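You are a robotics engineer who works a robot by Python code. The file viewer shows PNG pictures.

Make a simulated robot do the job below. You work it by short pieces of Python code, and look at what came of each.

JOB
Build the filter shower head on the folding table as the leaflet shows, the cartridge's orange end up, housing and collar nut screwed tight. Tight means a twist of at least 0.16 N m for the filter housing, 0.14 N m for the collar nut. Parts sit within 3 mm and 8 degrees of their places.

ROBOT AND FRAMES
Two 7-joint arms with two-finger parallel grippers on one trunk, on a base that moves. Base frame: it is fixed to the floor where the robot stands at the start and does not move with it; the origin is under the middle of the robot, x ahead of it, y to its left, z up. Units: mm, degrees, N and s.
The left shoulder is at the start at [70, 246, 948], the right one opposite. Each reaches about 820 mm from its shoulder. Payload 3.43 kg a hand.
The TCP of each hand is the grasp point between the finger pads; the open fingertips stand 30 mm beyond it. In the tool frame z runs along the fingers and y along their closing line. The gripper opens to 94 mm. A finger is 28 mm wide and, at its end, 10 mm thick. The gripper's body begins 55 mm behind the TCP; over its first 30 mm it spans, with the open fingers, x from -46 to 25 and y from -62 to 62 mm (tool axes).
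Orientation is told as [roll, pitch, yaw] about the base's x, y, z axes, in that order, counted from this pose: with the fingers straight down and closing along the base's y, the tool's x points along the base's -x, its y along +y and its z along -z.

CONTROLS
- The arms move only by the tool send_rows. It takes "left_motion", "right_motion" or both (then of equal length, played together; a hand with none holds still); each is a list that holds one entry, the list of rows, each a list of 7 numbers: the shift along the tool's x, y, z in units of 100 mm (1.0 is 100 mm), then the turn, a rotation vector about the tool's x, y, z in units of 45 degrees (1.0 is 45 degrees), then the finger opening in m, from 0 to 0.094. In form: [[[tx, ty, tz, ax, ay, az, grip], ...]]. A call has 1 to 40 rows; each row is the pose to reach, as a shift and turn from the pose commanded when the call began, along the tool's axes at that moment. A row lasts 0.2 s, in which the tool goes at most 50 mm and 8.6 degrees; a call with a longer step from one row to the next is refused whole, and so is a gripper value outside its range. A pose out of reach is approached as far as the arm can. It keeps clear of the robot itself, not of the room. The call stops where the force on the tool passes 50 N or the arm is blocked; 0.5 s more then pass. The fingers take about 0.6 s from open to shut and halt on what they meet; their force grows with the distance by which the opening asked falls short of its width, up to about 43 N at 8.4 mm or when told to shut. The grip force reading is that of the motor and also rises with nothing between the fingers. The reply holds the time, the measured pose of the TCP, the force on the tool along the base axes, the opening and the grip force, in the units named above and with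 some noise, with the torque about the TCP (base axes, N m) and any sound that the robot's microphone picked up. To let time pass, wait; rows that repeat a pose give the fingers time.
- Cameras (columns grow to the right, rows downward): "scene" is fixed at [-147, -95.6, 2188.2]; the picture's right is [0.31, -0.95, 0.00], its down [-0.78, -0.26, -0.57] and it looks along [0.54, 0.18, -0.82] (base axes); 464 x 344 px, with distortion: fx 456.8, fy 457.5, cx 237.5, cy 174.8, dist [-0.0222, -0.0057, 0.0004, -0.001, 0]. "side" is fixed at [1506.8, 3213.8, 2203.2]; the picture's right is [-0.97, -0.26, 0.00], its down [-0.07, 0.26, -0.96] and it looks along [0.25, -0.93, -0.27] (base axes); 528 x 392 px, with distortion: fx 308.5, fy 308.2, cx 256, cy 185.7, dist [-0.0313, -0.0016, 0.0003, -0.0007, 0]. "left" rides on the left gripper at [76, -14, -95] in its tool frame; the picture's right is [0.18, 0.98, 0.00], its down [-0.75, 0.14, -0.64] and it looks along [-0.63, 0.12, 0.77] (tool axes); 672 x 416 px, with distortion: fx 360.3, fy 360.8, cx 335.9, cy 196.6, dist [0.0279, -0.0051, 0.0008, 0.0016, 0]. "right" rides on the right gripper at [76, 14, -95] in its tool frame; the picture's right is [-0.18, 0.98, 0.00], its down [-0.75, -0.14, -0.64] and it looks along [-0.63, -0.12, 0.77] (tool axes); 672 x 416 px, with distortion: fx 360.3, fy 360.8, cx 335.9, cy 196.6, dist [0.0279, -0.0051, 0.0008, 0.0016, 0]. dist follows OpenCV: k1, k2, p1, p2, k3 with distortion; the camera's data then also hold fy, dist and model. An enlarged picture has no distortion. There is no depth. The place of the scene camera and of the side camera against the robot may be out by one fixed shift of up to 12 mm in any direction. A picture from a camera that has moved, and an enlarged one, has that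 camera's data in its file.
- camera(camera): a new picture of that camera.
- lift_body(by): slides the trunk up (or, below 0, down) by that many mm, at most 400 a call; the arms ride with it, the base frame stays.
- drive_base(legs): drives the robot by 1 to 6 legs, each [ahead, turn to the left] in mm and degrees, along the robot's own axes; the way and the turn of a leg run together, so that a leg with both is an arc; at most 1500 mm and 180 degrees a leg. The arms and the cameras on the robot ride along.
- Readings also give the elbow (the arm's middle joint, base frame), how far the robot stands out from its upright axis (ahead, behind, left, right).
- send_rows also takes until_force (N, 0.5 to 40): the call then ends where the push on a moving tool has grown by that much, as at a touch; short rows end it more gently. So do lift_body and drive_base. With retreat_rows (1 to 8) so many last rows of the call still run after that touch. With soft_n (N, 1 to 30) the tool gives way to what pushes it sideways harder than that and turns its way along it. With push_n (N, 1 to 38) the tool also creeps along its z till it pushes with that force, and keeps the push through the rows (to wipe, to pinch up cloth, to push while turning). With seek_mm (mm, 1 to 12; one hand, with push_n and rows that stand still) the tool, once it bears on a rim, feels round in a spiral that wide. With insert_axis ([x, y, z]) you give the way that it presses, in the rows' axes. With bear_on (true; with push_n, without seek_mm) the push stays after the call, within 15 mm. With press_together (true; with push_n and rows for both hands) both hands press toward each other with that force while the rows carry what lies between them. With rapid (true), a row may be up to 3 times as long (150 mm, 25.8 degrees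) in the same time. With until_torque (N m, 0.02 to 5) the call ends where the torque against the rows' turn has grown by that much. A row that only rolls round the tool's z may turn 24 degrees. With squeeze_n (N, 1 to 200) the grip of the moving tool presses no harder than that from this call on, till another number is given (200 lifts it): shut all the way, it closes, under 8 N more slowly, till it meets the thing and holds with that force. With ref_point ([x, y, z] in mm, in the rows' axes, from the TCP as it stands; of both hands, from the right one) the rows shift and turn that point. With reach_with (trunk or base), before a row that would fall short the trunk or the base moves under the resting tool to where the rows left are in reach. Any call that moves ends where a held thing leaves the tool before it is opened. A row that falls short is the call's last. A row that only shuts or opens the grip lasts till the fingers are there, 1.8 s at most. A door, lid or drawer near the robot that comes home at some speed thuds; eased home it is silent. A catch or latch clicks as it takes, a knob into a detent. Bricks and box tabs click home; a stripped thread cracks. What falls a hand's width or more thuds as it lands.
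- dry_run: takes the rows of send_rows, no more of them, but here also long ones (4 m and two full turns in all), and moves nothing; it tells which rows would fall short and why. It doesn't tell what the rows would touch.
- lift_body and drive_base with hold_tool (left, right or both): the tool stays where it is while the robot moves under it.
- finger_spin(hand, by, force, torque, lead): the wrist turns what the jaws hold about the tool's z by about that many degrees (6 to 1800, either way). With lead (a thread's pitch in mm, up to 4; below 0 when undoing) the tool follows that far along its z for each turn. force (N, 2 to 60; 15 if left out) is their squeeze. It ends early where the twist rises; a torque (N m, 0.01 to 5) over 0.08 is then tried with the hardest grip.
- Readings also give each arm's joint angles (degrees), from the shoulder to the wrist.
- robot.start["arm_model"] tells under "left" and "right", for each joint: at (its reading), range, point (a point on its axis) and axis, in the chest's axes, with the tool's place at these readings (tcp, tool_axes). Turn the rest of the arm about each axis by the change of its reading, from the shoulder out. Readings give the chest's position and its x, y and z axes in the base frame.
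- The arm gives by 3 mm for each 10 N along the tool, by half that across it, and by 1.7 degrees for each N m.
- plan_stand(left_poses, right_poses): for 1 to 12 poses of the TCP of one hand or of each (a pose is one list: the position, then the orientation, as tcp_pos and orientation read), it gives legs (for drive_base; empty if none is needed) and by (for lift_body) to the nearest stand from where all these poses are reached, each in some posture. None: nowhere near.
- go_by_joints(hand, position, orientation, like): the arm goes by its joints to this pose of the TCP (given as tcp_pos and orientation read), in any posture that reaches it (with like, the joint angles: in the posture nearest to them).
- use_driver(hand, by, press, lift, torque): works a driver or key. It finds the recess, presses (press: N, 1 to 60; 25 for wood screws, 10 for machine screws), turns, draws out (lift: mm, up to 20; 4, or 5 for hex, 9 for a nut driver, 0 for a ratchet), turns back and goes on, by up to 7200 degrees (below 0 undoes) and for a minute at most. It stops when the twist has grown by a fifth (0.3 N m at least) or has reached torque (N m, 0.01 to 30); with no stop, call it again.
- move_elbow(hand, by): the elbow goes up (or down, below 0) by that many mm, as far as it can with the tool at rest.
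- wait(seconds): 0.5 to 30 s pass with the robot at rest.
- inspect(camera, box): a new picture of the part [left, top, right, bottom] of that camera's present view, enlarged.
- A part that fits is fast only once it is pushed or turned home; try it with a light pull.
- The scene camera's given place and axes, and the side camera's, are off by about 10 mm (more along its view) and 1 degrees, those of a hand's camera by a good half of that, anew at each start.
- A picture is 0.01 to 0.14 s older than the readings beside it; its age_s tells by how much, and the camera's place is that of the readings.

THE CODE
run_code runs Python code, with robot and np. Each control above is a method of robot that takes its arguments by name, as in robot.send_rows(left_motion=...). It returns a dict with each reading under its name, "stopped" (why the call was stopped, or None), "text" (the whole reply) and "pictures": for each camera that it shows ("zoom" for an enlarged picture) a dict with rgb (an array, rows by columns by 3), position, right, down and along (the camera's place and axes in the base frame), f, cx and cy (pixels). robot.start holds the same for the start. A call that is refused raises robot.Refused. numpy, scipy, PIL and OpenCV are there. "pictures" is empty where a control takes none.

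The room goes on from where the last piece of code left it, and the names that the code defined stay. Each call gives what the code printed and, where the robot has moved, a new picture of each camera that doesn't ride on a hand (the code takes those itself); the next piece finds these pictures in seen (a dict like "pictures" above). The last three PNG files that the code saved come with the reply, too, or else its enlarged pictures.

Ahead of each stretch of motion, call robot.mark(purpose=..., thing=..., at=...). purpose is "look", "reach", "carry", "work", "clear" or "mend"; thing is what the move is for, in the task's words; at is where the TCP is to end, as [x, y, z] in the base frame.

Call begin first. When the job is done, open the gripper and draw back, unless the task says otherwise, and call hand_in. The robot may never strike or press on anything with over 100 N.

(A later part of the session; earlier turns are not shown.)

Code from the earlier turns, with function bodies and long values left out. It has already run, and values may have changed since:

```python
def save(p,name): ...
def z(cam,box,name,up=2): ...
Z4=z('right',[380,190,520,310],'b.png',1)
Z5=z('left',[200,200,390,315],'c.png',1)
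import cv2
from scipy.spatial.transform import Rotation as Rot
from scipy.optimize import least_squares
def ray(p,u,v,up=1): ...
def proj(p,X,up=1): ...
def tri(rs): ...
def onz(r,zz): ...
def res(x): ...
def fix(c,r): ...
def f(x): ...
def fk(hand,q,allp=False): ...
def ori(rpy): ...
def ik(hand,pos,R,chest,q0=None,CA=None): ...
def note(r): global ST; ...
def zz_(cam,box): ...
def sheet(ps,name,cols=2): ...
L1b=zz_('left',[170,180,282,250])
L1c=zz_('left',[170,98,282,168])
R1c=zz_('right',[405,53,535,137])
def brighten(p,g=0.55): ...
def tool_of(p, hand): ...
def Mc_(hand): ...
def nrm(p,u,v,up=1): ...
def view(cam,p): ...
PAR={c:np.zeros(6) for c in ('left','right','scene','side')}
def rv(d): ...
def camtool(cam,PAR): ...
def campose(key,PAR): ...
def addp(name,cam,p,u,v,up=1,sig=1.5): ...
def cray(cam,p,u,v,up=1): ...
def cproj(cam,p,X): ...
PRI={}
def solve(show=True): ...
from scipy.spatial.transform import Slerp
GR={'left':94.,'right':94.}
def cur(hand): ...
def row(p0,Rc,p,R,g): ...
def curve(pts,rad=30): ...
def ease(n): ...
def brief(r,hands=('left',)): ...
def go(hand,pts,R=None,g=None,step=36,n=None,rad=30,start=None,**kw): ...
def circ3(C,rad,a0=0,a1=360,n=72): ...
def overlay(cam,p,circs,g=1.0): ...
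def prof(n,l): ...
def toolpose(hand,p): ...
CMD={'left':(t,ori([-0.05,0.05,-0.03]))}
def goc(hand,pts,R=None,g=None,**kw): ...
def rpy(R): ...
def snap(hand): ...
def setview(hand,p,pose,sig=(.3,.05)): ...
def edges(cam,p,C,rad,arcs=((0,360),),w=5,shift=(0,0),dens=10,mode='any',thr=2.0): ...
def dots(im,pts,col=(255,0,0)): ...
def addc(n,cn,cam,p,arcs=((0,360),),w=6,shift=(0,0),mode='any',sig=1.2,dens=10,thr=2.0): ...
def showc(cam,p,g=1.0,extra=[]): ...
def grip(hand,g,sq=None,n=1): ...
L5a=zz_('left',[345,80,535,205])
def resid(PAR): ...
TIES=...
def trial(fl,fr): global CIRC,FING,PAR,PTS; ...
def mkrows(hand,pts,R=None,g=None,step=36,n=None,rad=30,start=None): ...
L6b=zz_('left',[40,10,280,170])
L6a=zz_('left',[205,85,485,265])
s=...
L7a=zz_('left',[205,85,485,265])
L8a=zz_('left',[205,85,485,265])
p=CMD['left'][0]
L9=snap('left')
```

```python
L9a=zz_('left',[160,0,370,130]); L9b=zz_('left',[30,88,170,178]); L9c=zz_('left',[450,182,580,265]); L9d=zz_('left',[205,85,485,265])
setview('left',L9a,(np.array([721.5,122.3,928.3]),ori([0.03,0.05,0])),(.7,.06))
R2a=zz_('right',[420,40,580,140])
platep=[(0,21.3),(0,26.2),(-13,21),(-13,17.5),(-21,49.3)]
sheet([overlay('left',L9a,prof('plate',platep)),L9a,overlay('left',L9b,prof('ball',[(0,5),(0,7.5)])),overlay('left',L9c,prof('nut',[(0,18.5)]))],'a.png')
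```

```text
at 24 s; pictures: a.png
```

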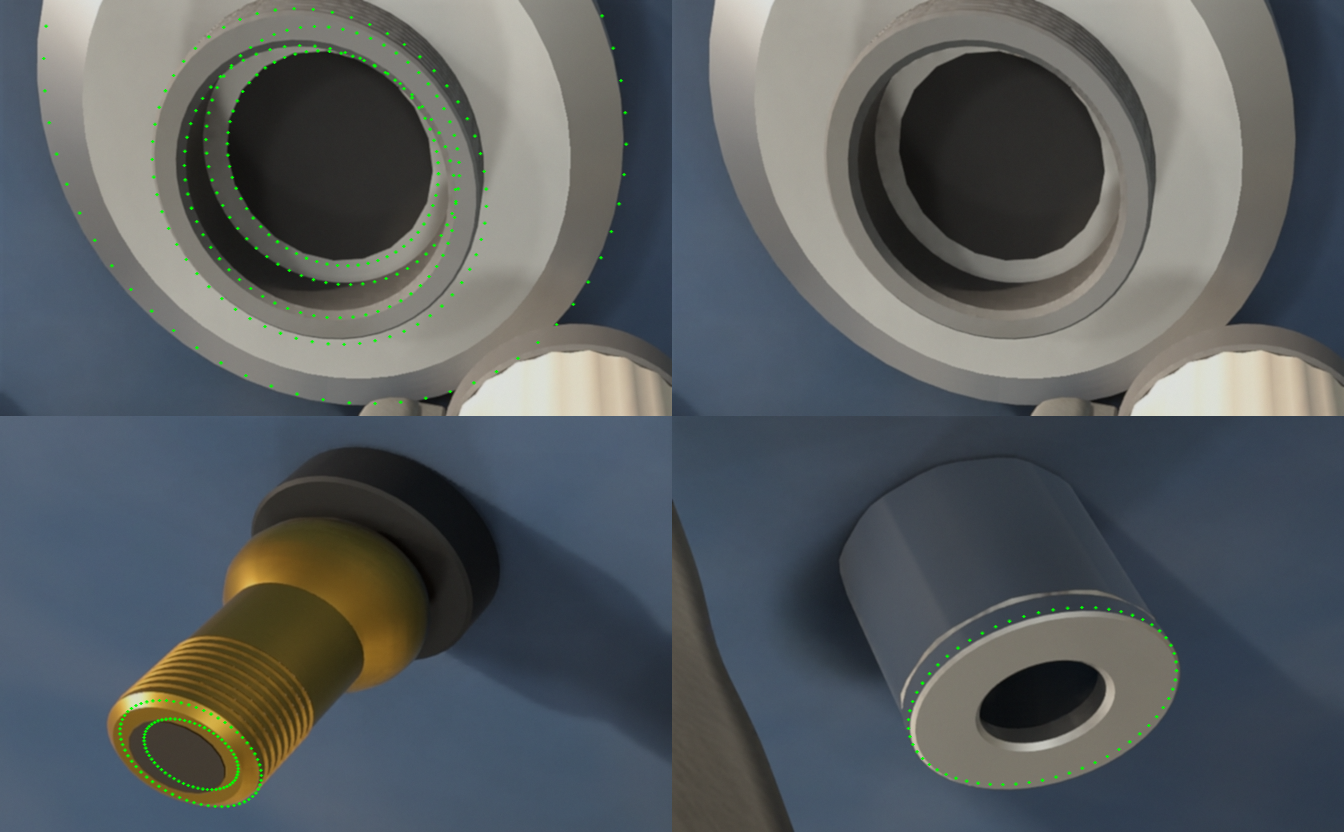

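```python
addp('ball','left',L9b,177,757-416,1,2); addp('plate','left',L9a,315,181,1,5)
addc('nut','nut_top','left',L9c,((-50,130),),8,mode='out-'); addc('nut','nut_bot','left',L9c,((160,280),),6,thr=.7)
s=solve(False)
PAR['Cp_out']=np.array([0,25.5]); PAR['Cp_hole']=np.array([-13,17.3]); PAR['Cp_flat']=np.array([-15,40.5]); PAR['Cp_rim']=np.array([-21,49.5]); PAR['Cp_ledge']=np.array([-13,21.]); PAR['Cp_cham']=np.array([0,22.3])
PRI['Cp_cham']=([0,22.3],[.05,3]); TIES['pl']=lambda P:(P['Cp_ledge'][0]-P['Cp_hole'][0])/.1
for it in range(2):
    w=7 if it==0 else 4
    addc('plate','p_out','left',L9a,((-20,70),),w,mode='out-'); addc('plate','p_hole','left',L9a,((-160,100),),w,mode='out+'); addc('plate','p_flat','left',L9a,((-120,130),),w); addc('plate','p_rim','left',L9a,((-100,10),(65,100)),w,mode='out-')
    addc('plate','p_ledge','left',L9a,((-110,40),),w,mode='out-'); addc('plate','p_cham','left',L9a,((-170,-50),),w,mode='out+')
    addc('plate','p_flat','left',L1c,((30,140),),w); addc('plate','p_rim','left',L1c,((20,290),),w,mode='out-',dens=15)
    addc('plate','p_flat','right',R1c,((70,130),(230,310)),w); addc('plate','p_rim','right',R1c,((60,330),),w,mode='out-',dens=15)
    addc('plate','p_rim','right',Z4,((-150,10),),w-1,mode='out-',dens=15); addc('plate','p_rim','left',Z5,((20,180),),w-1,mode='out-',dens=15)
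    s=solve(it==1)
print(toolpose('left',L9a)[0],rpy(toolpose('left',L9a)[1]))
# held thing, in the tool frame: origin on its axis, tilt
def tproj(hand,p,X):
    o,M=camtool(hand,PAR); c=(np.atleast_2d(X)-o)@M; return np.c_[c[:,0]/c[:,2]*p['f']+p['cx'],c[:,1]/c[:,2]*p['f']+p['cy']]
def heldfit(hand,p,C0,circs,pts=(),w=(8,4),tsig=2.0):
    # circs: (dz,rad,arcs,mode); world-frame pose with tilt
    x=np.r_[C0,0,0]; o,M=campose(view(hand,p),PAR)
    for ww in w:
        E=[]
        for dz,rad,arcs,mode in circs:
            Rr=rv([x[3],x[4],0]); E.append(edges(hand,p,x[:3]+Rr@[0,0,dz],rad,arcs,ww,mode=mode,dens=6,thr=.7))
        def f(x):
            Rr=rv([x[3],x[4],0]); oo=Rr.T@(o-x[:3]); out=[x[3:]/tsig]
            for (dz,rad,_,_),e in zip(circs,E):
                if not len(e): continue
                d=np.c_[nrm(p,e[:,0],e[:,1]),np.ones(len(e))]@M.T@Rr; tt=(dz-oo[2])/d[:,2]; X=oo+d*tt[:,None]; rr=np.linalg.norm(X[:,:2],axis=1); nn=X[:,:2]/rr[:,None]
                out.append((rr-rad)/np.sqrt(1+((d[:,:2]*nn).sum(1)/d[:,2])**2)/tt*p['f'])
            for dz,u,v in pts: out.append((cproj(hand,p,x[:3]+Rr@[0,0,dz])[0]-[u,v])/1.5)
            return np.concatenate(out)
        so=least_squares(f,x,loss='soft_l1'); x=so.x
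    Rr=rv([x[3],x[4],0]); im=brighten(p,.7).copy()
    for (dz,rad,_,_),e in zip(circs,E):
        for u,v in cproj(hand,p,x[:3]+circ3([0,0,dz],rad,n=60)@Rr.T): cv2.circle(im,(int(round(u*8)),int(round(v*8))),8,(0,255,0),-1,cv2.LINE_AA,3)
        dots(im,e)
    print('held',x,'+-',np.sqrt(np.diag(np.linalg.inv(so.jac.T@so.jac))),'cost',round(so.cost,1),len(so.fun))
    return x,Rr,im
t,R=toolpose('left',L9d)
CC=[(*PAR['Ccart_cap'],((-45,80),),'any'),(*PAR['Ccart_low'],((135,235),),'any'),(*PAR['Ccart_bot'],((135,175),),'any')]
x,Rr,im=heldfit('left',L9d,t+[1,0,14],CC)
print('top rel',x[:3]-t,'bottom rel',x[:3]+Rr@[0,0,PAR['Ccart_bot'][0]]-t)
sheet([showc('left',L9a),showc('right',R1c),im,showc('left',L1c)],'a.png')
```

```text
cost 121.1 n 711
left [13.28 -6.17 -7.72 -0.01  0.19 -0.45] +- [0.53 0.25 1.   0.07 0.08 0.08]
right [ 4.08  5.69  1.92 -0.05 -0.02 -0.32] +- [0.53 0.4  0.96 0.12 0.13 0.11]
scene [ 3.88  5.34 -7.66 -0.13 -0.36  0.62] +- [6.7  7.27 5.98 0.23 0.29 0.17]
side [-3.68  6.69 -5.24  0.3  -0.06 -0.23] +- [7.64 8.15 8.18 0.14 0.33 0.14]
fing [14.02  1.83 30.01] +- [0.15 0.2  0.69]
Pball [769.13 -18.48 868.05] +- [0.85 0.5  1.25]
Pplate [702.87  76.7  845.82] +- [0.66 0.36 1.21]
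Pnut [795.21 270.86 848.41] +- [0.57 0.28 1.1 ]
Pcart [816.71 346.72 879.  ] +- [0.6  0.3  1.09]
Phous [825.94  89.63 901.89] +- [1.01 0.46 1.34]
PmBR [ 868.76 -105.63  813.64] +- [1.34 0.73 1.62]
PmBL [922.06 428.77 810.25] +- [3.48 1.85 3.31]
Cnut_top [ 0.04 18.49] +- [0.3  0.05]
Ccart_cap [-7.97 19.97] +- [0.27 0.08]
Ccart_low [-14.59  20.24] +- [0.32 0.12]
Ccart_bot [-64.54  20.12] +- [0.38 0.14]
Cnut_bot [-33.86  18.37] +- [0.32 0.09]
Pcart2 [810.63 345.89 878.99] +- [0.61 0.32 1.09]
Cp_out [-0.53 25.05] +- [0.62 0.23]
Cp_hole [-13.53  16.84] +- [0.31 0.07]
Cp_flat [-13.83  39.96] +- [0.29 0.09]
Cp_rim [-19.77  48.97] +- [0.3  0.09]
Cp_ledge [-13.49  20.85] +- [0.32 0.11]
Cp_cham [ 0.   21.73] +- [0.05 0.09]
[721.98 122.53 927.31] [0.02 0.06 0.03]
held [722.33 122.13 941.74  -0.45  -0.05] +- [0.14 0.12 0.18 0.31 0.14] cost 4.1 42
top rel [ 0.34 -0.4  14.43] bottom rel [  0.4   -0.9  -50.11]
at 24 s; pictures: a.png
```

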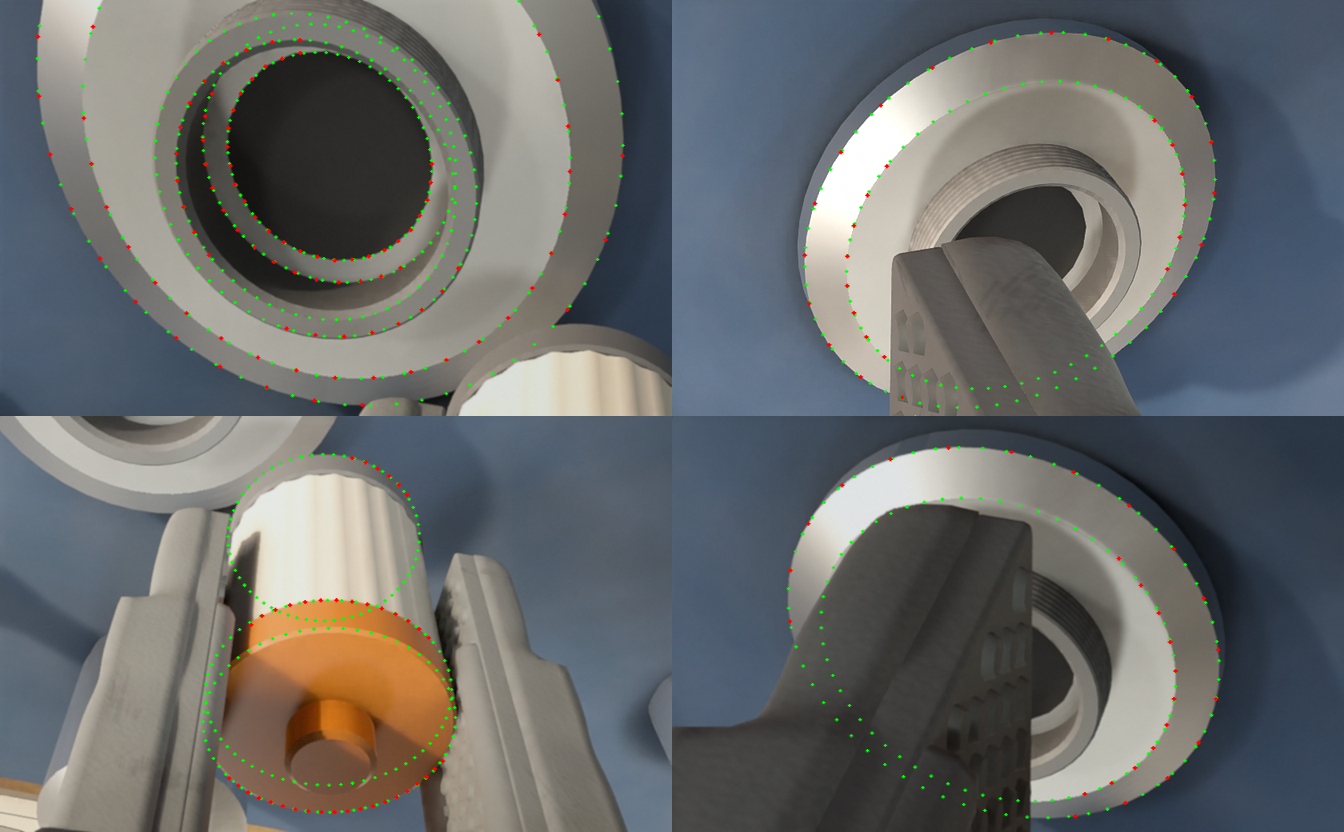

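```python
CMD['left']=(toolpose('left',L9a)[0],ori([0.02,0.03,0.02]))
goc('left',[[702.5,77.45,922],[702.5,77.45,900]],[0,0,0],None,rad=18,step=20)
L10=snap('left'); L10a=zz_('left',[185,10,490,200]); setview('left',L10a,CMD['left'],(.6,.06))
for it in range(2):
    w=7 if it==0 else 4
    addc('plate','p_flat','left',L10a,((100,270),),w); addc('plate','p_rim','left',L10a,((100,270),),w,mode='out-')
    s=solve(False)
print(s.cost,PAR['Pplate'],toolpose('left',L10a)[0],rpy(toolpose('left',L10a)[1]))
sheet([showc('left',L10a,extra=prof('plate',[(0,21.7)])),L10a],'a.png')
```

```text
t 25.4 stopped: None
  left [704.3, 74.6, 901.1] [0.0, 0.0, -0.1] F [0.4, 0.0, 1.1] T [0.06, 0.01, 0.01] open 38.8 25.5 q [102.5, 30.7, 83.0, 97.3, -45.4, -106.9, 99.8]
  >> left joints allow a turn about the tool's z of: [310.0, -140.0]
cam says [703.35  74.14 902.71] [-0.01  0.21 -0.03]
125.41120634323991 [702.6   76.91 845.89] [702.95  76.75 900.18] [-0.01 -0.01  0.  ]
at 25 s; pictures: scene, side, a.png
```

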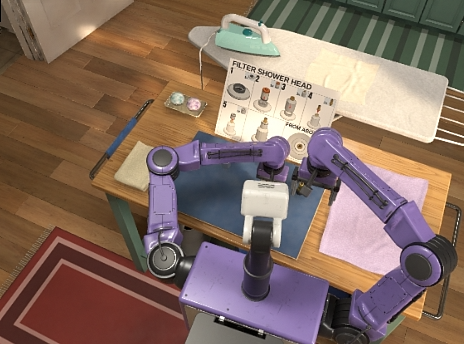

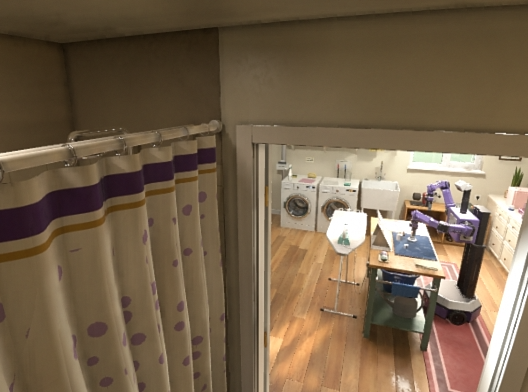

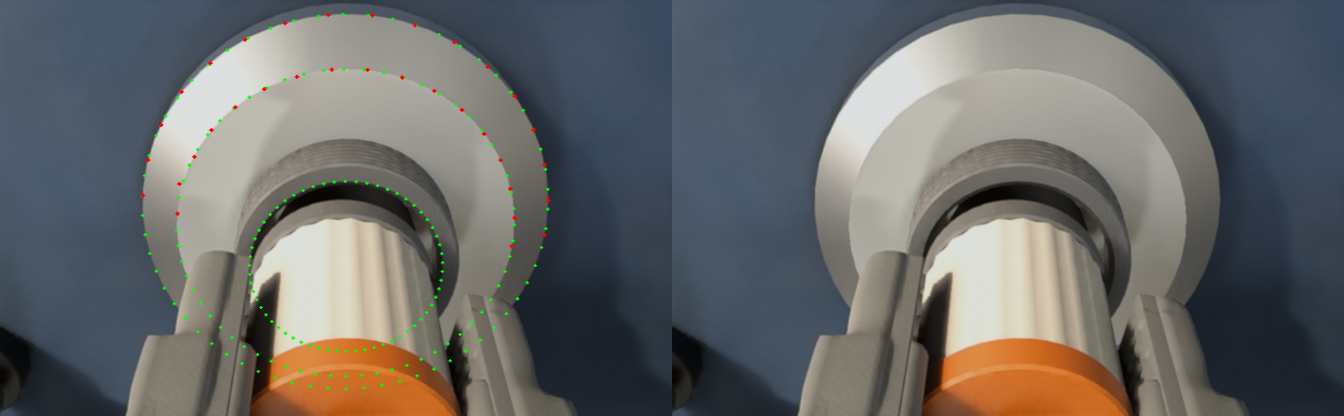

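```python
CMD['left']=(toolpose('left',L10a)[0],CMD['left'][1])
goc('left',[[702.2,77.65,898],[702.2,77.65,878]],None,None,rad=1.5,n=11,until_force=5)
L11=snap('left'); L11a=zz_('left',[175,25,505,265]); R3a=zz_('right',[420,40,580,140]); D1=z('side',[392,220,432,250],'b.png')
sheet([L11a,R3a],'a.png')
```

```text
t 28.0 stopped: stopped in row 11 (left hand): the force on the tool changed by as much as was asked; the commanded pose now lies on the row's line, as far along as the tool got
  left [703.3, 76.7, 882.7] [0.0, 0.0, -0.1] F [0.0, -0.2, 0.5] T [-0.02, 0.03, -0.02] open 38.8 25.6 q [100.3, 31.1, 82.8, 98.1, -48.3, -105.3, 99.5]
  >> left joints allow a turn about the tool's z of: [300.0, -140.0]
  >> stopped in row 11 (left hand): the force on the tool changed by as much as was asked; the commanded pose now lies on the row's line, as far along as the tool got
cam says [702.42  75.99 883.06] [ 0.02  0.11 -0.03]
at 28 s; pictures: scene, side, b.png, a.png
```

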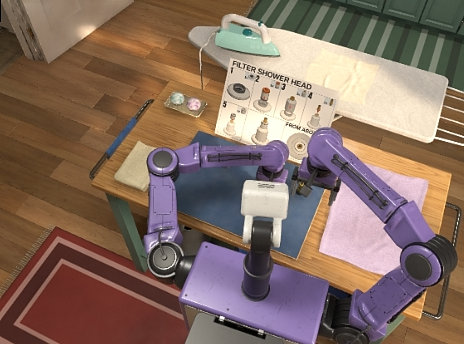

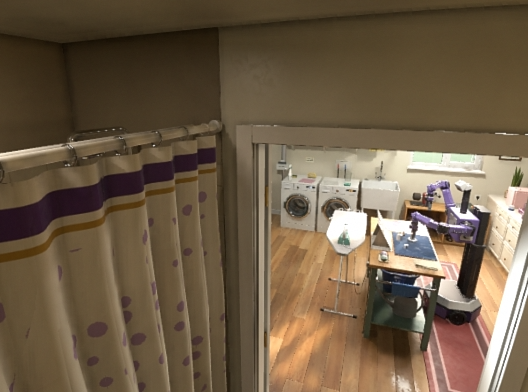

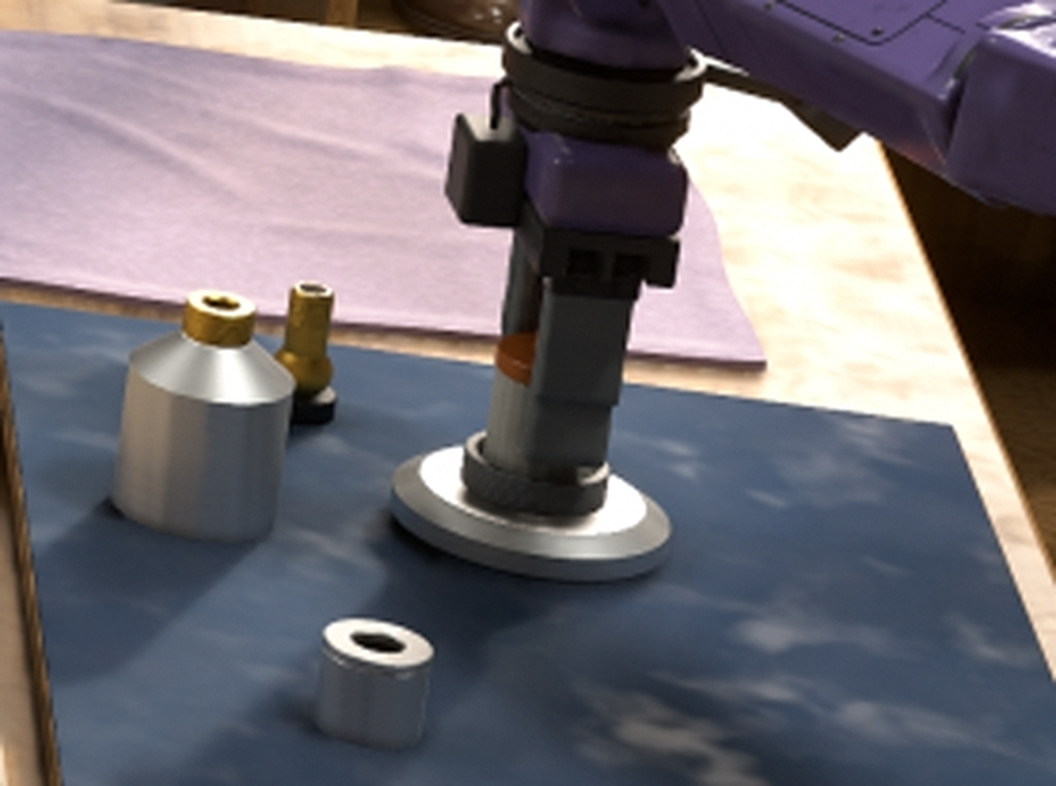

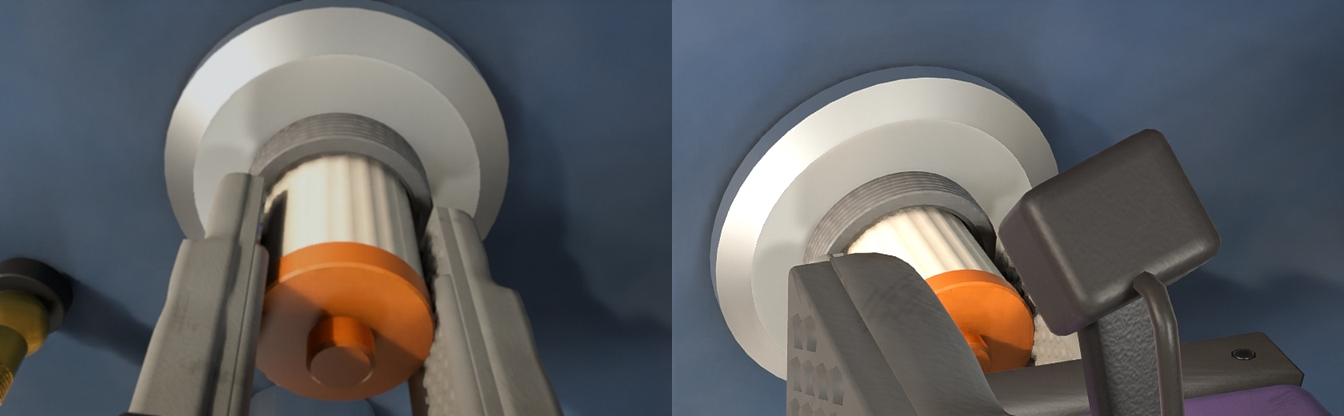

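```python
CMD['left']=(np.array([702.3,77.5,882.6]),ori([0,0,-0.03]))
robot.mark(purpose='clear',thing='filter cartridge',at=[702,77,883])
grip('left',62,200)
L12=snap('left'); L12a=zz_('left',[175,20,505,265]); setview('left',L12a,CMD['left'],(.6,.06))
robot.mark(purpose='reach',thing='filter housing',at=[826,90,865])
goc('left',[[755,86,890],[825.8,89.7,865]],[0,0,0],88,rad=40,step=24)
L13=snap('left'); L13a=zz_('left',[175,60,515,330]); setview('left',L13a,CMD['left'],(.6,.06))
housp=[(0,6),(0,12.5),(-11.5,12.5),(-30,30.2),(-87.5,30.2)]
sheet([L12a,L13,overlay('left',L13a,prof('hous',housp)),L13a],'a.png')
```

```text
t 28.6 stopped: None
  left [704.2, 77.2, 882.6] [0.0, 0.0, -0.1] F [0.5, 0.0, 0.4] T [0.0, -0.03, 0.01] open 62.2 0.1 q [100.3, 31.1, 82.8, 97.9, -48.3, -105.3, 99.4]
  >> left_mean force: [0.33, 0.15, 0.43]
  >> right_mean force: [0.02, -0.02, -0.13]
  >> left joints allow a turn about the tool's z of: [300.0, -140.0]
cam says [704.05  76.4  885.07] [-0.04  0.09 -0.03]
t 30.7 stopped: None
  left [825.6, 89.1, 866.6] [0.0, 0.1, -0.1] F [0.4, 0.1, -0.5] T [0.01, 0.03, -0.02] open 88.1 0.2 q [93.6, 16.9, 85.8, 61.5, -50.8, -108.1, 79.1]
  >> left joints allow a turn about the tool's z of: [270.0, -140.0]
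cam says [824.23  88.28 865.5 ] [ 0.02  0.23 -0.03]
at 31 s; pictures: scene, side, a.png
```

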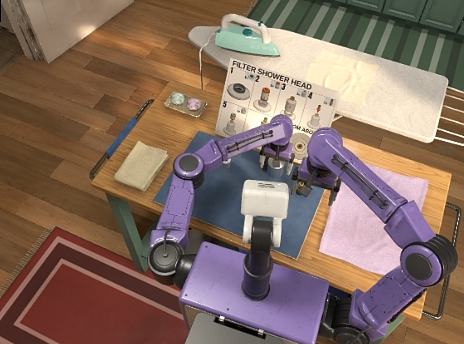

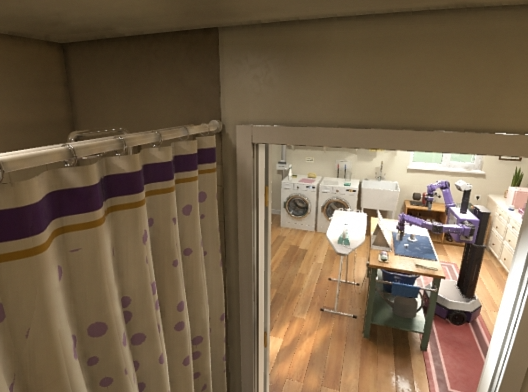

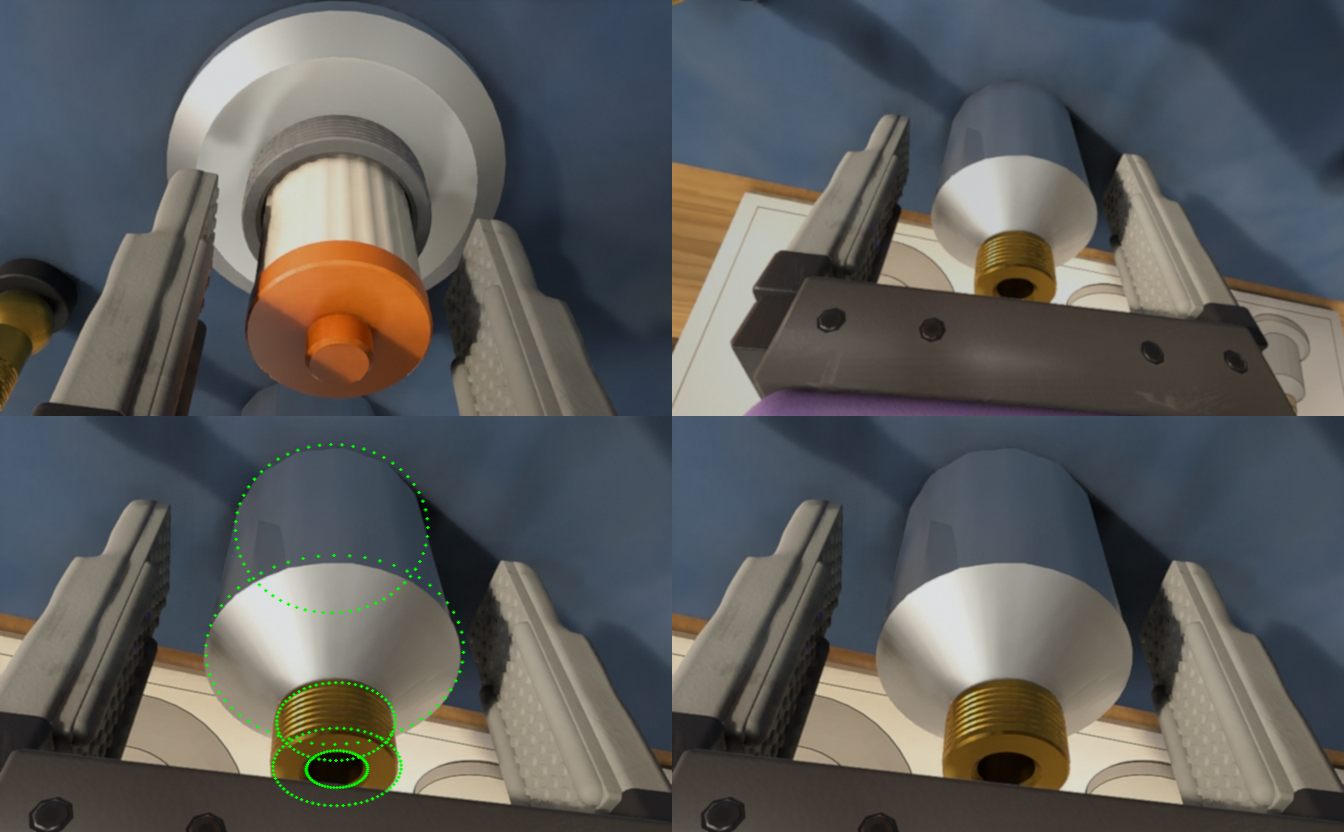

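```python
PAR['Ch_sh']=np.array([-28.5,29.7]); PAR['Ch_bot']=np.array([-87.4,29.7]); PAR['Ch_br']=np.array([-12.5,12.3]); PAR['Ch_top']=np.array([-.4,12.2])
TIES['h']=lambda P:np.array([(P['Ch_sh'][1]-P['Ch_bot'][1])/.3,(P['Phous'][2]+P['Ch_bot'][0]-P['Pnut'][2]-P['Cnut_bot'][0])/.5,(P['Ch_top'][0]+.4)/.3])
addp('hous','left',L13a,334,768-416,1,3)
PAR['Pplate2']=PAR['Pplate'].copy(); TIES['p2']=lambda P:(P['Pplate2']-P['Pplate'])/[.4,.4,.1]
PAR['Pcart3']=PAR['Pplate']+[0,0,51]
for it in range(2):
    w=6 if it==0 else 4
    addc('hous','h_sh','left',L13a,((50,320),),w,mode='out-'); addc('hous','h_bot','left',L13a,((110,150),(200,260)),w,thr=.7,dens=6); addc('hous','h_br','left',L13a,((110,250),),w,mode='out+',dens=15)
    addc('hous','h_sh','left',L1b,((70,180),),w,mode='out-'); addc('hous','h_bot','left',L1b,((85,150),),w,thr=.7); addc('hous','h_top','left',L1b,((-100,70),),w,dens=15); addc('hous','h_br','left',L1b,((100,230),),w,mode='out+',dens=15)
    addc('plate2','p_flat','left',L12a,((100,200),),w); addc('plate2','p_rim','left',L12a,((90,270),),w,mode='out-')
    addc('cart3','cart_cap','left',L12a,((-80,100),),w); addc('cart3','cart_low','left',L12a,((135,245),),w)
    s=solve(False)
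print(s.cost,[(k,PAR[k]) for k in ('Phous','Ch_sh','Ch_bot','Ch_br','Ch_top','Pplate2','Pcart3','left')],toolpose('left',L13a)[0],toolpose('left',L12a)[0])
sheet([showc('left',L13a),showc('left',L1b),showc('left',L12a)],'a.png')
```

```text
140.53304671305773 [('Phous', array([825.98,  89.56, 901.76])), ('Ch_sh', array([-28.71,  29.94])), ('Ch_bot', array([-87.65,  29.71])), ('Ch_br', array([-13.35,  12.41])), ('Ch_top', array([-0.11, 12.38])), ('Pplate2', array([702.33,  76.72, 845.75])), ('Pcart3', array([702.51,  76.77, 896.59])), ('left', array([13.21, -6.23, -7.73, -0.05,  0.23, -0.42]))] [825.14  89.91 865.13] [702.93  77.69 882.65]
at 31 s; pictures: a.png
```

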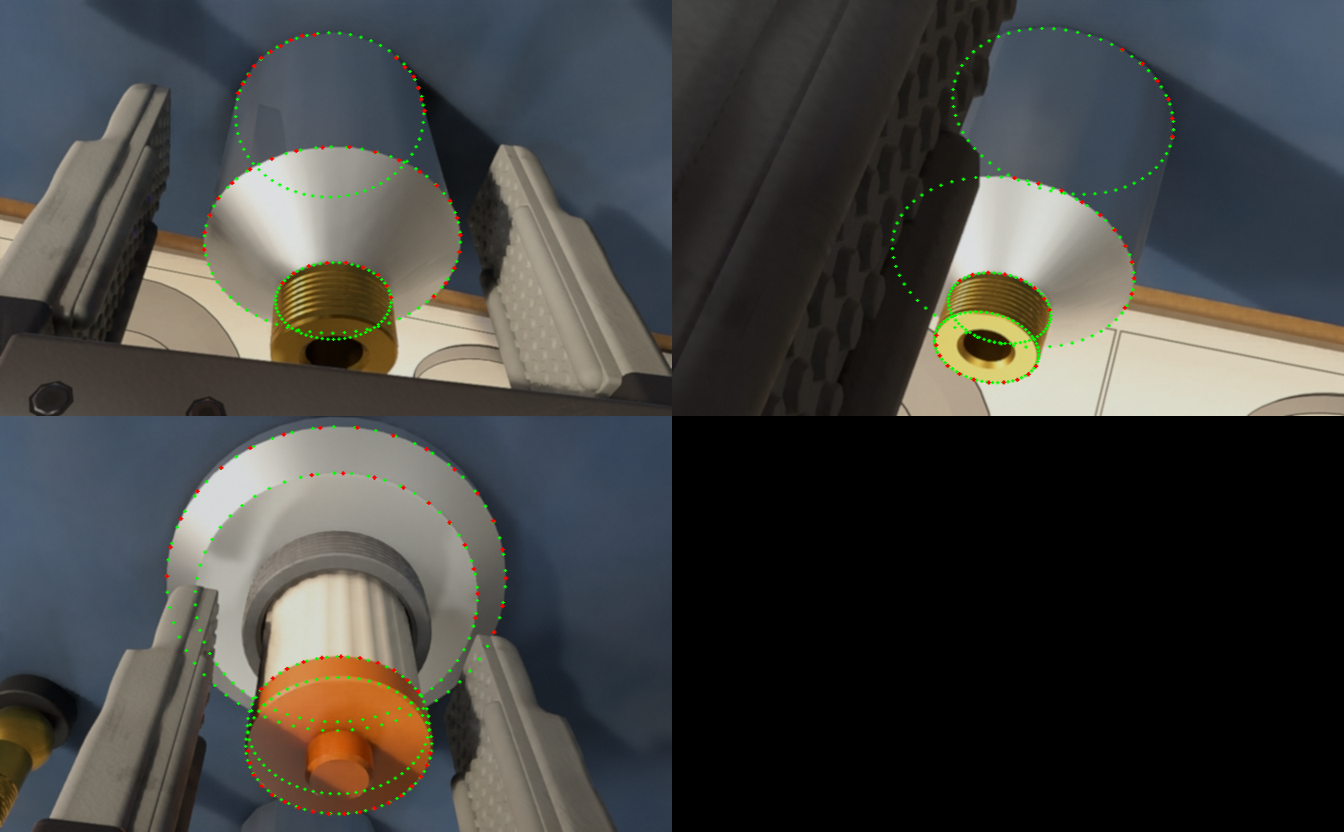

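```python
CMD['left']=(toolpose('left',L13a)[0],ori([0,0.08,-0.04]))
p0,Rc=CMD['left']; p1=np.array([825.95,89.6,865]); R1_=ori([0,0,0])
r=note(robot.send_rows(left_motion=[[row(p0,Rc,p1,R1_,70),row(p0,Rc,p1,R1_,0)]],squeeze_n=40)); GR['left']=0; brief(r); CMD['left']=(p1,R1_)
L14a=zz_('left',[175,60,515,330])
if 54<r['left_opening']<63 and r['left_finger_force']>20:
    robot.mark(purpose='carry',thing='filter housing',at=[702.5,77,895])
    r=goc('left',[[825.95,89.6,972],[702.5,76.9,972],[702.5,76.9,954]],None,None,rad=32,step=24)
    L15=snap('left'); L15a=zz_('left',[175,0,515,330]); setview('left',L15a,CMD['left'],(.6,.06))
    sheet([L14a,overlay('left',L15a,prof('plate2',[tuple(PAR['Cp_rim']),tuple(PAR['Cp_flat'])]))],'a.png')
```

```text
t 32.0 stopped: None
  left [827.4, 88.9, 865.8] [0.0, 0.1, -0.2] F [-1.0, -0.3, -1.0] T [-0.02, 0.01, -0.03] open 59.3 42.7 q [93.6, 16.8, 85.8, 61.1, -50.8, -108.1, 78.7]
  >> left joints allow a turn about the tool's z of: [270.0, -140.0]
t 35.2 stopped: None
  left [703.4, 75.1, 955.6] [0.0, -0.1, -0.1] F [0.4, 0.1, -0.2] T [-0.01, -0.01, -0.02] open 59.3 43.3 q [107.7, 30.2, 85.2, 95.2, -37.2, -113.5, 102.1]
  >> left joints allow a turn about the tool's z of: [310.0, -130.0]
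cam says [701.82  76.68 955.12] [ 0.01  0.06 -0.1 ]
at 35 s; pictures: scene, side, a.png
```

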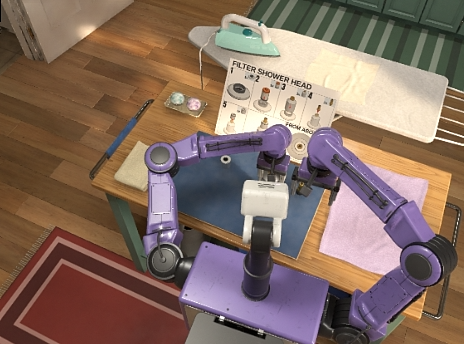

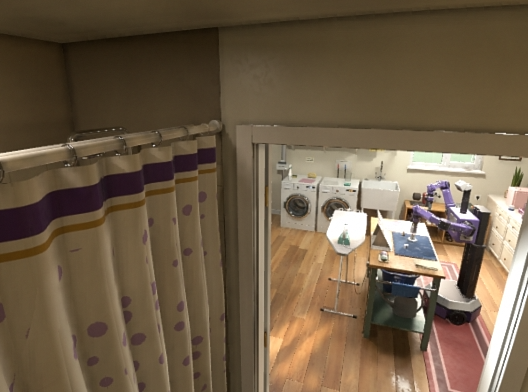

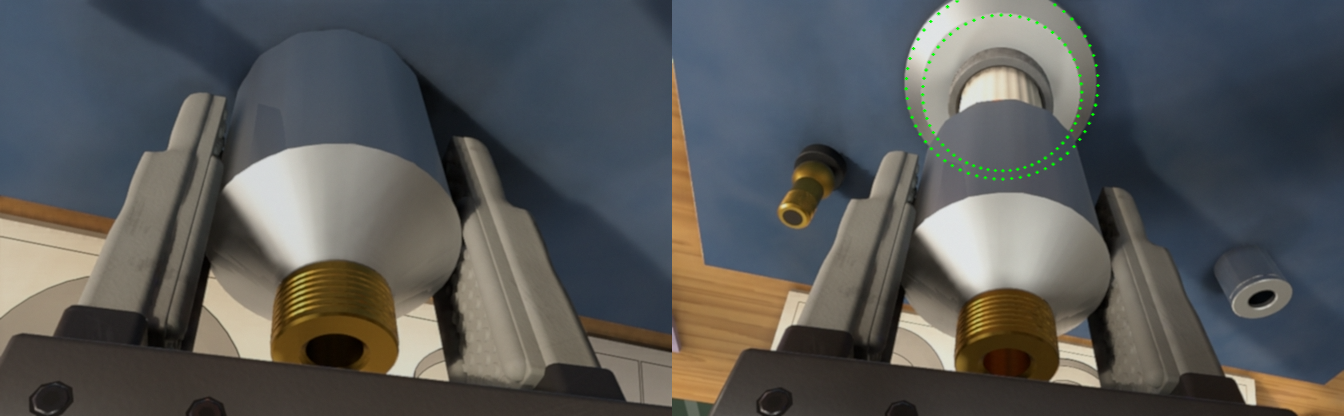

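```python
L15b=zz_('left',[235,0,455,135]); L15c=zz_('left',[175,60,515,330]); L15d=zz_('left',[135,105,265,190])
for it in range(2):
    w=7 if it==0 else 4
    addc('plate2','p_flat','left',L15b,((80,280),),w); addc('plate2','p_rim','left',L15b,((70,130),(225,290)),w,mode='out-')
    s=solve(False)
t,R=toolpose('left',L15c); print(s.cost,PAR['Pplate2'],t,rpy(R))
HC=[(*PAR['Ch_sh'],((100,245),),'out-'),(*PAR['Ch_bot'],((135,235),),'any'),(*PAR['Ch_br'],((110,250),),'out+')]
x,Rr,im=heldfit('left',L15c,t+[0,0,36.7],HC)
hb=x[:3]+Rr@[0,0,PAR['Ch_bot'][0]]-t
print('top rel',x[:3]-t,'bottom rel',hb)
sheet([showc('left',L15b),im,L15d],'a.png')
```

```text
142.38881057774958 [702.24  76.53 845.58] [702.77  77.46 954.54] [ 0.01 -0.01 -0.  ]
held [702.76  77.13 991.14  -0.2   -0.05] +- [0.23 0.1  0.28 0.15 0.15] cost 7.1 64
top rel [-0.01 -0.33 36.61] bottom rel [  0.06  -0.63 -51.05]
at 35 s; pictures: a.png
```

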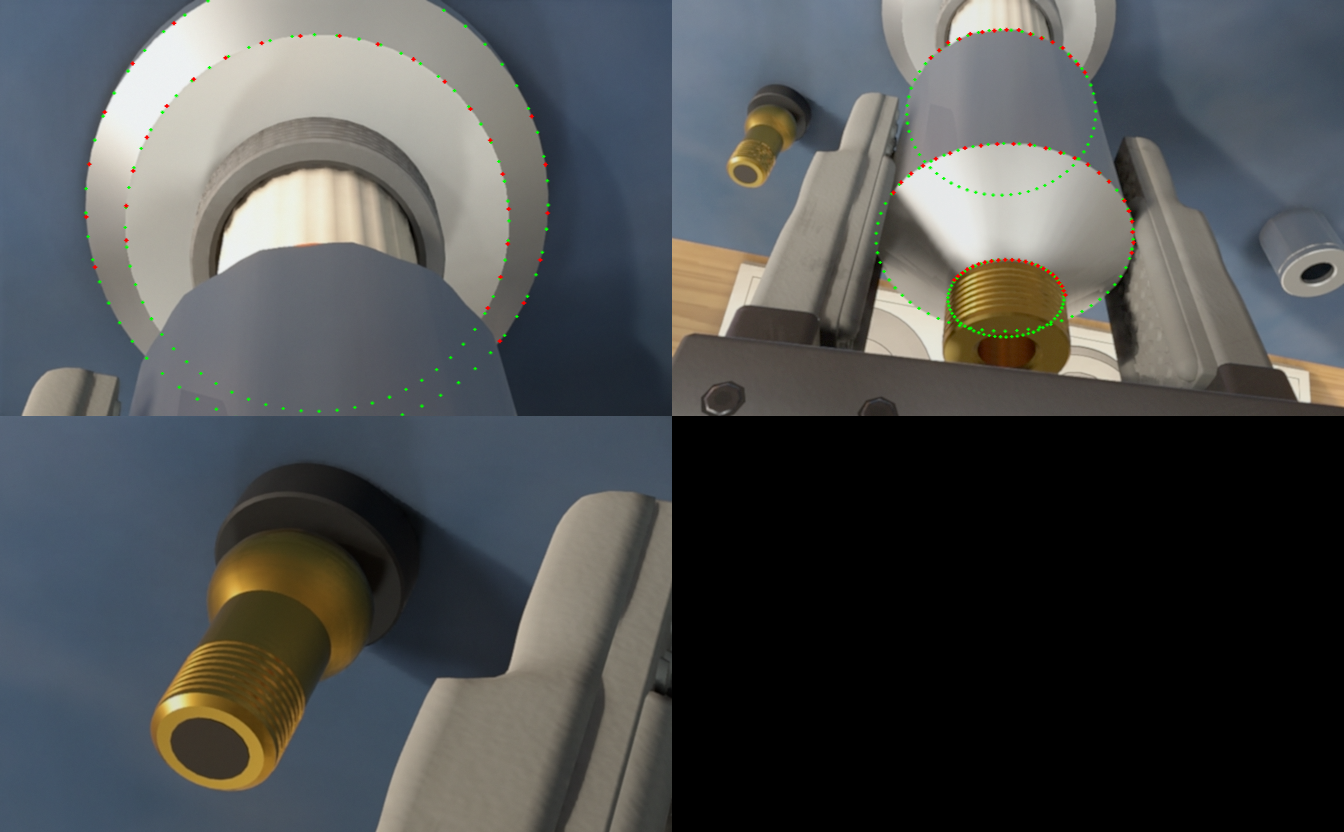

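```python
addp('ball','left',L15d,210,748-416,1,2)
CMD['left']=(t,ori([0.0,-0.01,-0.04]))
r=goc('left',[[702.2,77.05,901]],[0,0,0],None,step=14)
L16a=zz_('left',[185,10,490,200]); setview('left',L16a,CMD['left'],(.5,.05))
for it in range(2):
    w=7 if it==0 else 4
    addc('plate2','p_flat','left',L16a,((100,270),),w); addc('plate2','p_rim','left',L16a,((100,270),),w,mode='out-')
    s=solve(False)
t,R=toolpose('left',L16a); print(s.cost,PAR['Pplate2'],t,rpy(R),'bottom off',t+hb-PAR['Pplate2'])
sheet([showc('left',L16a),L16a],'a.png')
```

```text
t 36.7 stopped: None
  left [702.4, 75.7, 901.6] [0.0, -0.1, -0.1] F [0.3, 0.3, -0.7] T [-0.05, 0.0, -0.04] open 59.3 43.3 q [101.6, 31.1, 84.1, 97.9, -45.9, -107.7, 100.6]
  >> left joints allow a turn about the tool's z of: [310.0, -140.0]
144.76033289453682 [702.34  76.63 845.8 ] [701.58  76.77 900.49] [-0.  0. -0.] bottom off [-0.7  -0.49  3.64]
at 37 s; pictures: scene, side, a.png
```

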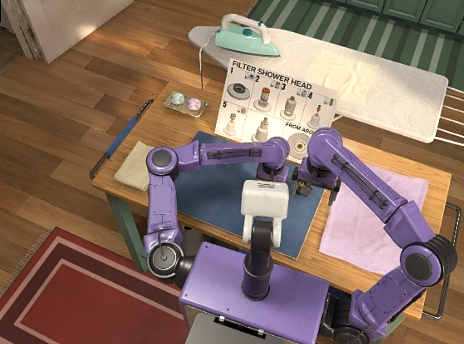

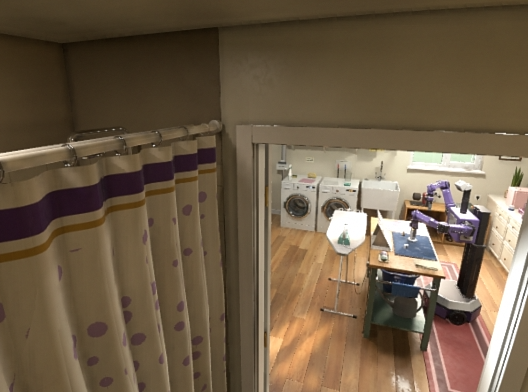

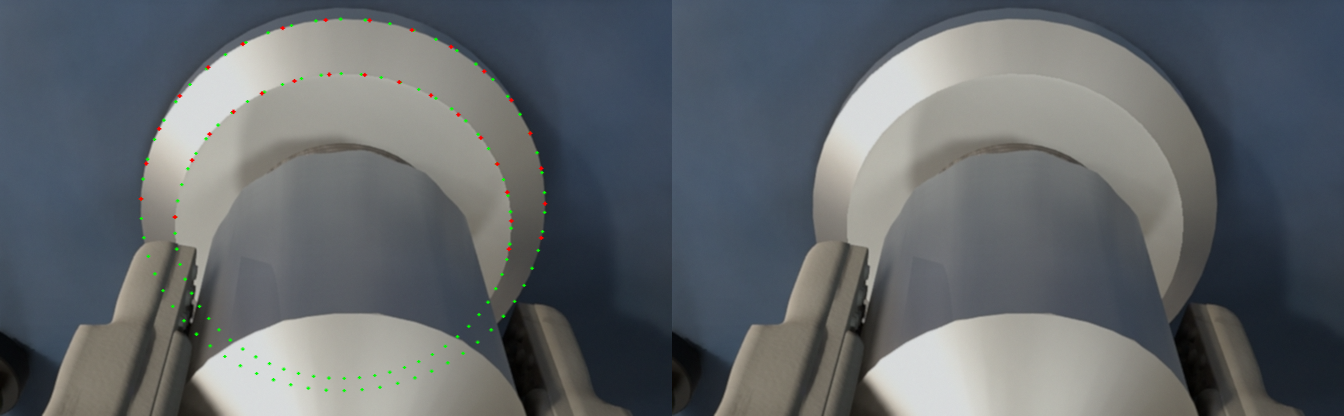

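```python
CMD['left']=(t,ori([0.0,-0.02,-0.04]))
r=goc('left',[[702.3,77.2,898.5],[702.3,77.2,881]],[0,0,0],None,rad=1.5,n=12,until_force=5)
PLC=[(*PAR['Cp_flat'],((100,265),),'any'),(*PAR['Cp_rim'],((100,265),),'out-')]
def platerel(box=[185,10,490,215],arcs=((105,260),),C0=None):
    p=zz_('left',box); t,R=cur('left'); setview('left',p,(t,R)); yw=rpy(R)[2]
    arcs=tuple((a+yw,b+yw) for a,b in arcs)
    x,Rr,im=heldfit('left',p,PAR['Pplate2'] if C0 is None else C0,[(*PAR['Cp_flat'],arcs,'any'),(*PAR['Cp_rim'],arcs,'out-')],w=(12,6,4),tsig=.3)
    print('TCP - plate top:',t-x[:3]); return p,im,t-x[:3]
p,im,d=platerel(); D2=z('side',[396,222,426,245],'b.png'); sheet([im,p],'a.png')
```

```text
t 38.9 stopped: stopped in row 8 (left hand): the force on the tool changed by as much as was asked; the commanded pose now lies on the row's line, as far along as the tool got
  left [702.4, 75.7, 892.7] [0.0, 0.0, -0.1] F [0.5, 0.1, 1.0] T [-0.01, 0.1, 0.01] open 59.3 43.3 q [101.1, 31.0, 83.4, 97.7, -46.9, -106.5, 99.9]
  >> left joints allow a turn about the tool's z of: [300.0, -140.0]
  >> stopped in row 8 (left hand): the force on the tool changed by as much as was asked; the commanded pose now lies on the row's line, as far along as the tool got
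held [701.94  75.17 846.38  -0.09   0.03] +- [0.12 0.09 0.42 0.26 0.29] cost 3.1 52
TCP - plate top: [ 0.46  0.53 46.32]
at 39 s; pictures: scene, side, b.png, a.png
```

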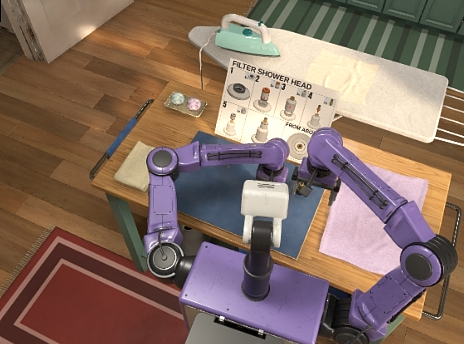

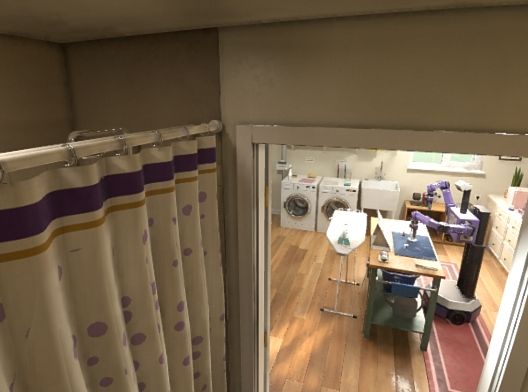

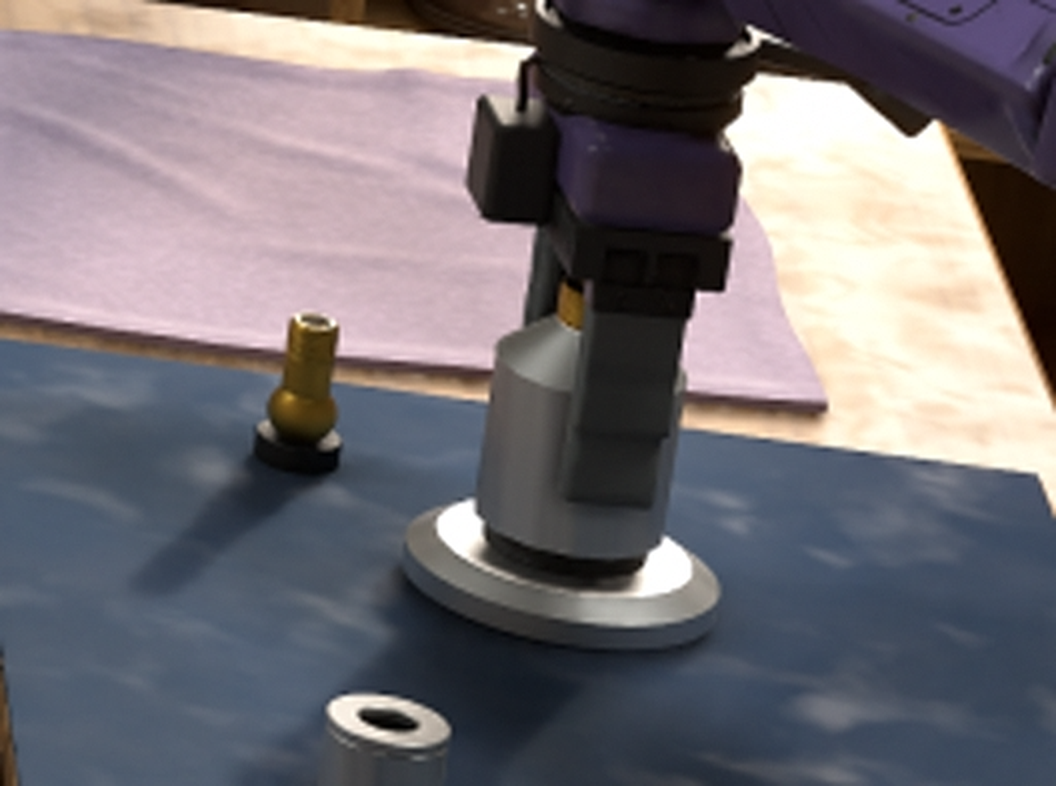

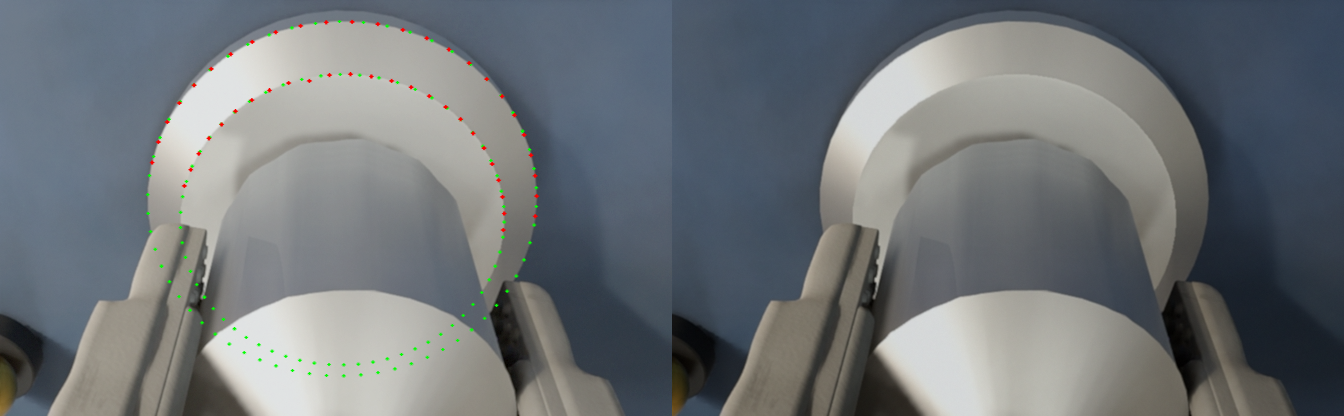

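```python
def twist(hand,deg,per=20,g=None,dz=0,**kw):
    n=int(np.ceil(abs(deg)/per)); g=GR[hand] if g is None else g
    rows=[[0,0,dz*(i+1)/n/100,0,0,deg*(i+1)/n/45,g/1000] for i in range(n)]
    r=note(robot.send_rows(**{hand+'_motion':[rows]},**kw)); GR[hand]=g; brief(r,(hand,)); CMD[hand]=cur(hand); return r
robot.mark(purpose='work',thing='filter housing',at=[702.3,77,884])
r=twist('left',280,20,push_n=8,until_torque=0.2)
p,im,d=platerel(); D2=z('side',[396,222,426,245],'b.png'); sheet([im,p],'a.png')
```

```text
t 42.4 stopped: None
  left [701.0, 74.3, 890.5] [0.0, 0.1, 80.1] F [-2.0, -2.9, 5.7] T [0.06, 0.02, 0.03] open 59.3 42.7 q [72.8, 26.7, 116.0, 97.8, -48.9, -140.8, -160.0]
  >> left joints allow a turn about the tool's z of: [20.0, -360.0]
held [701.27  73.68 846.62  -0.26  -0.36] +- [0.12 0.15 0.48 0.41 0.39] cost 12.3 52
TCP - plate top: [-0.27  0.62 43.88]
at 42 s; pictures: scene, side, b.png, a.png
```

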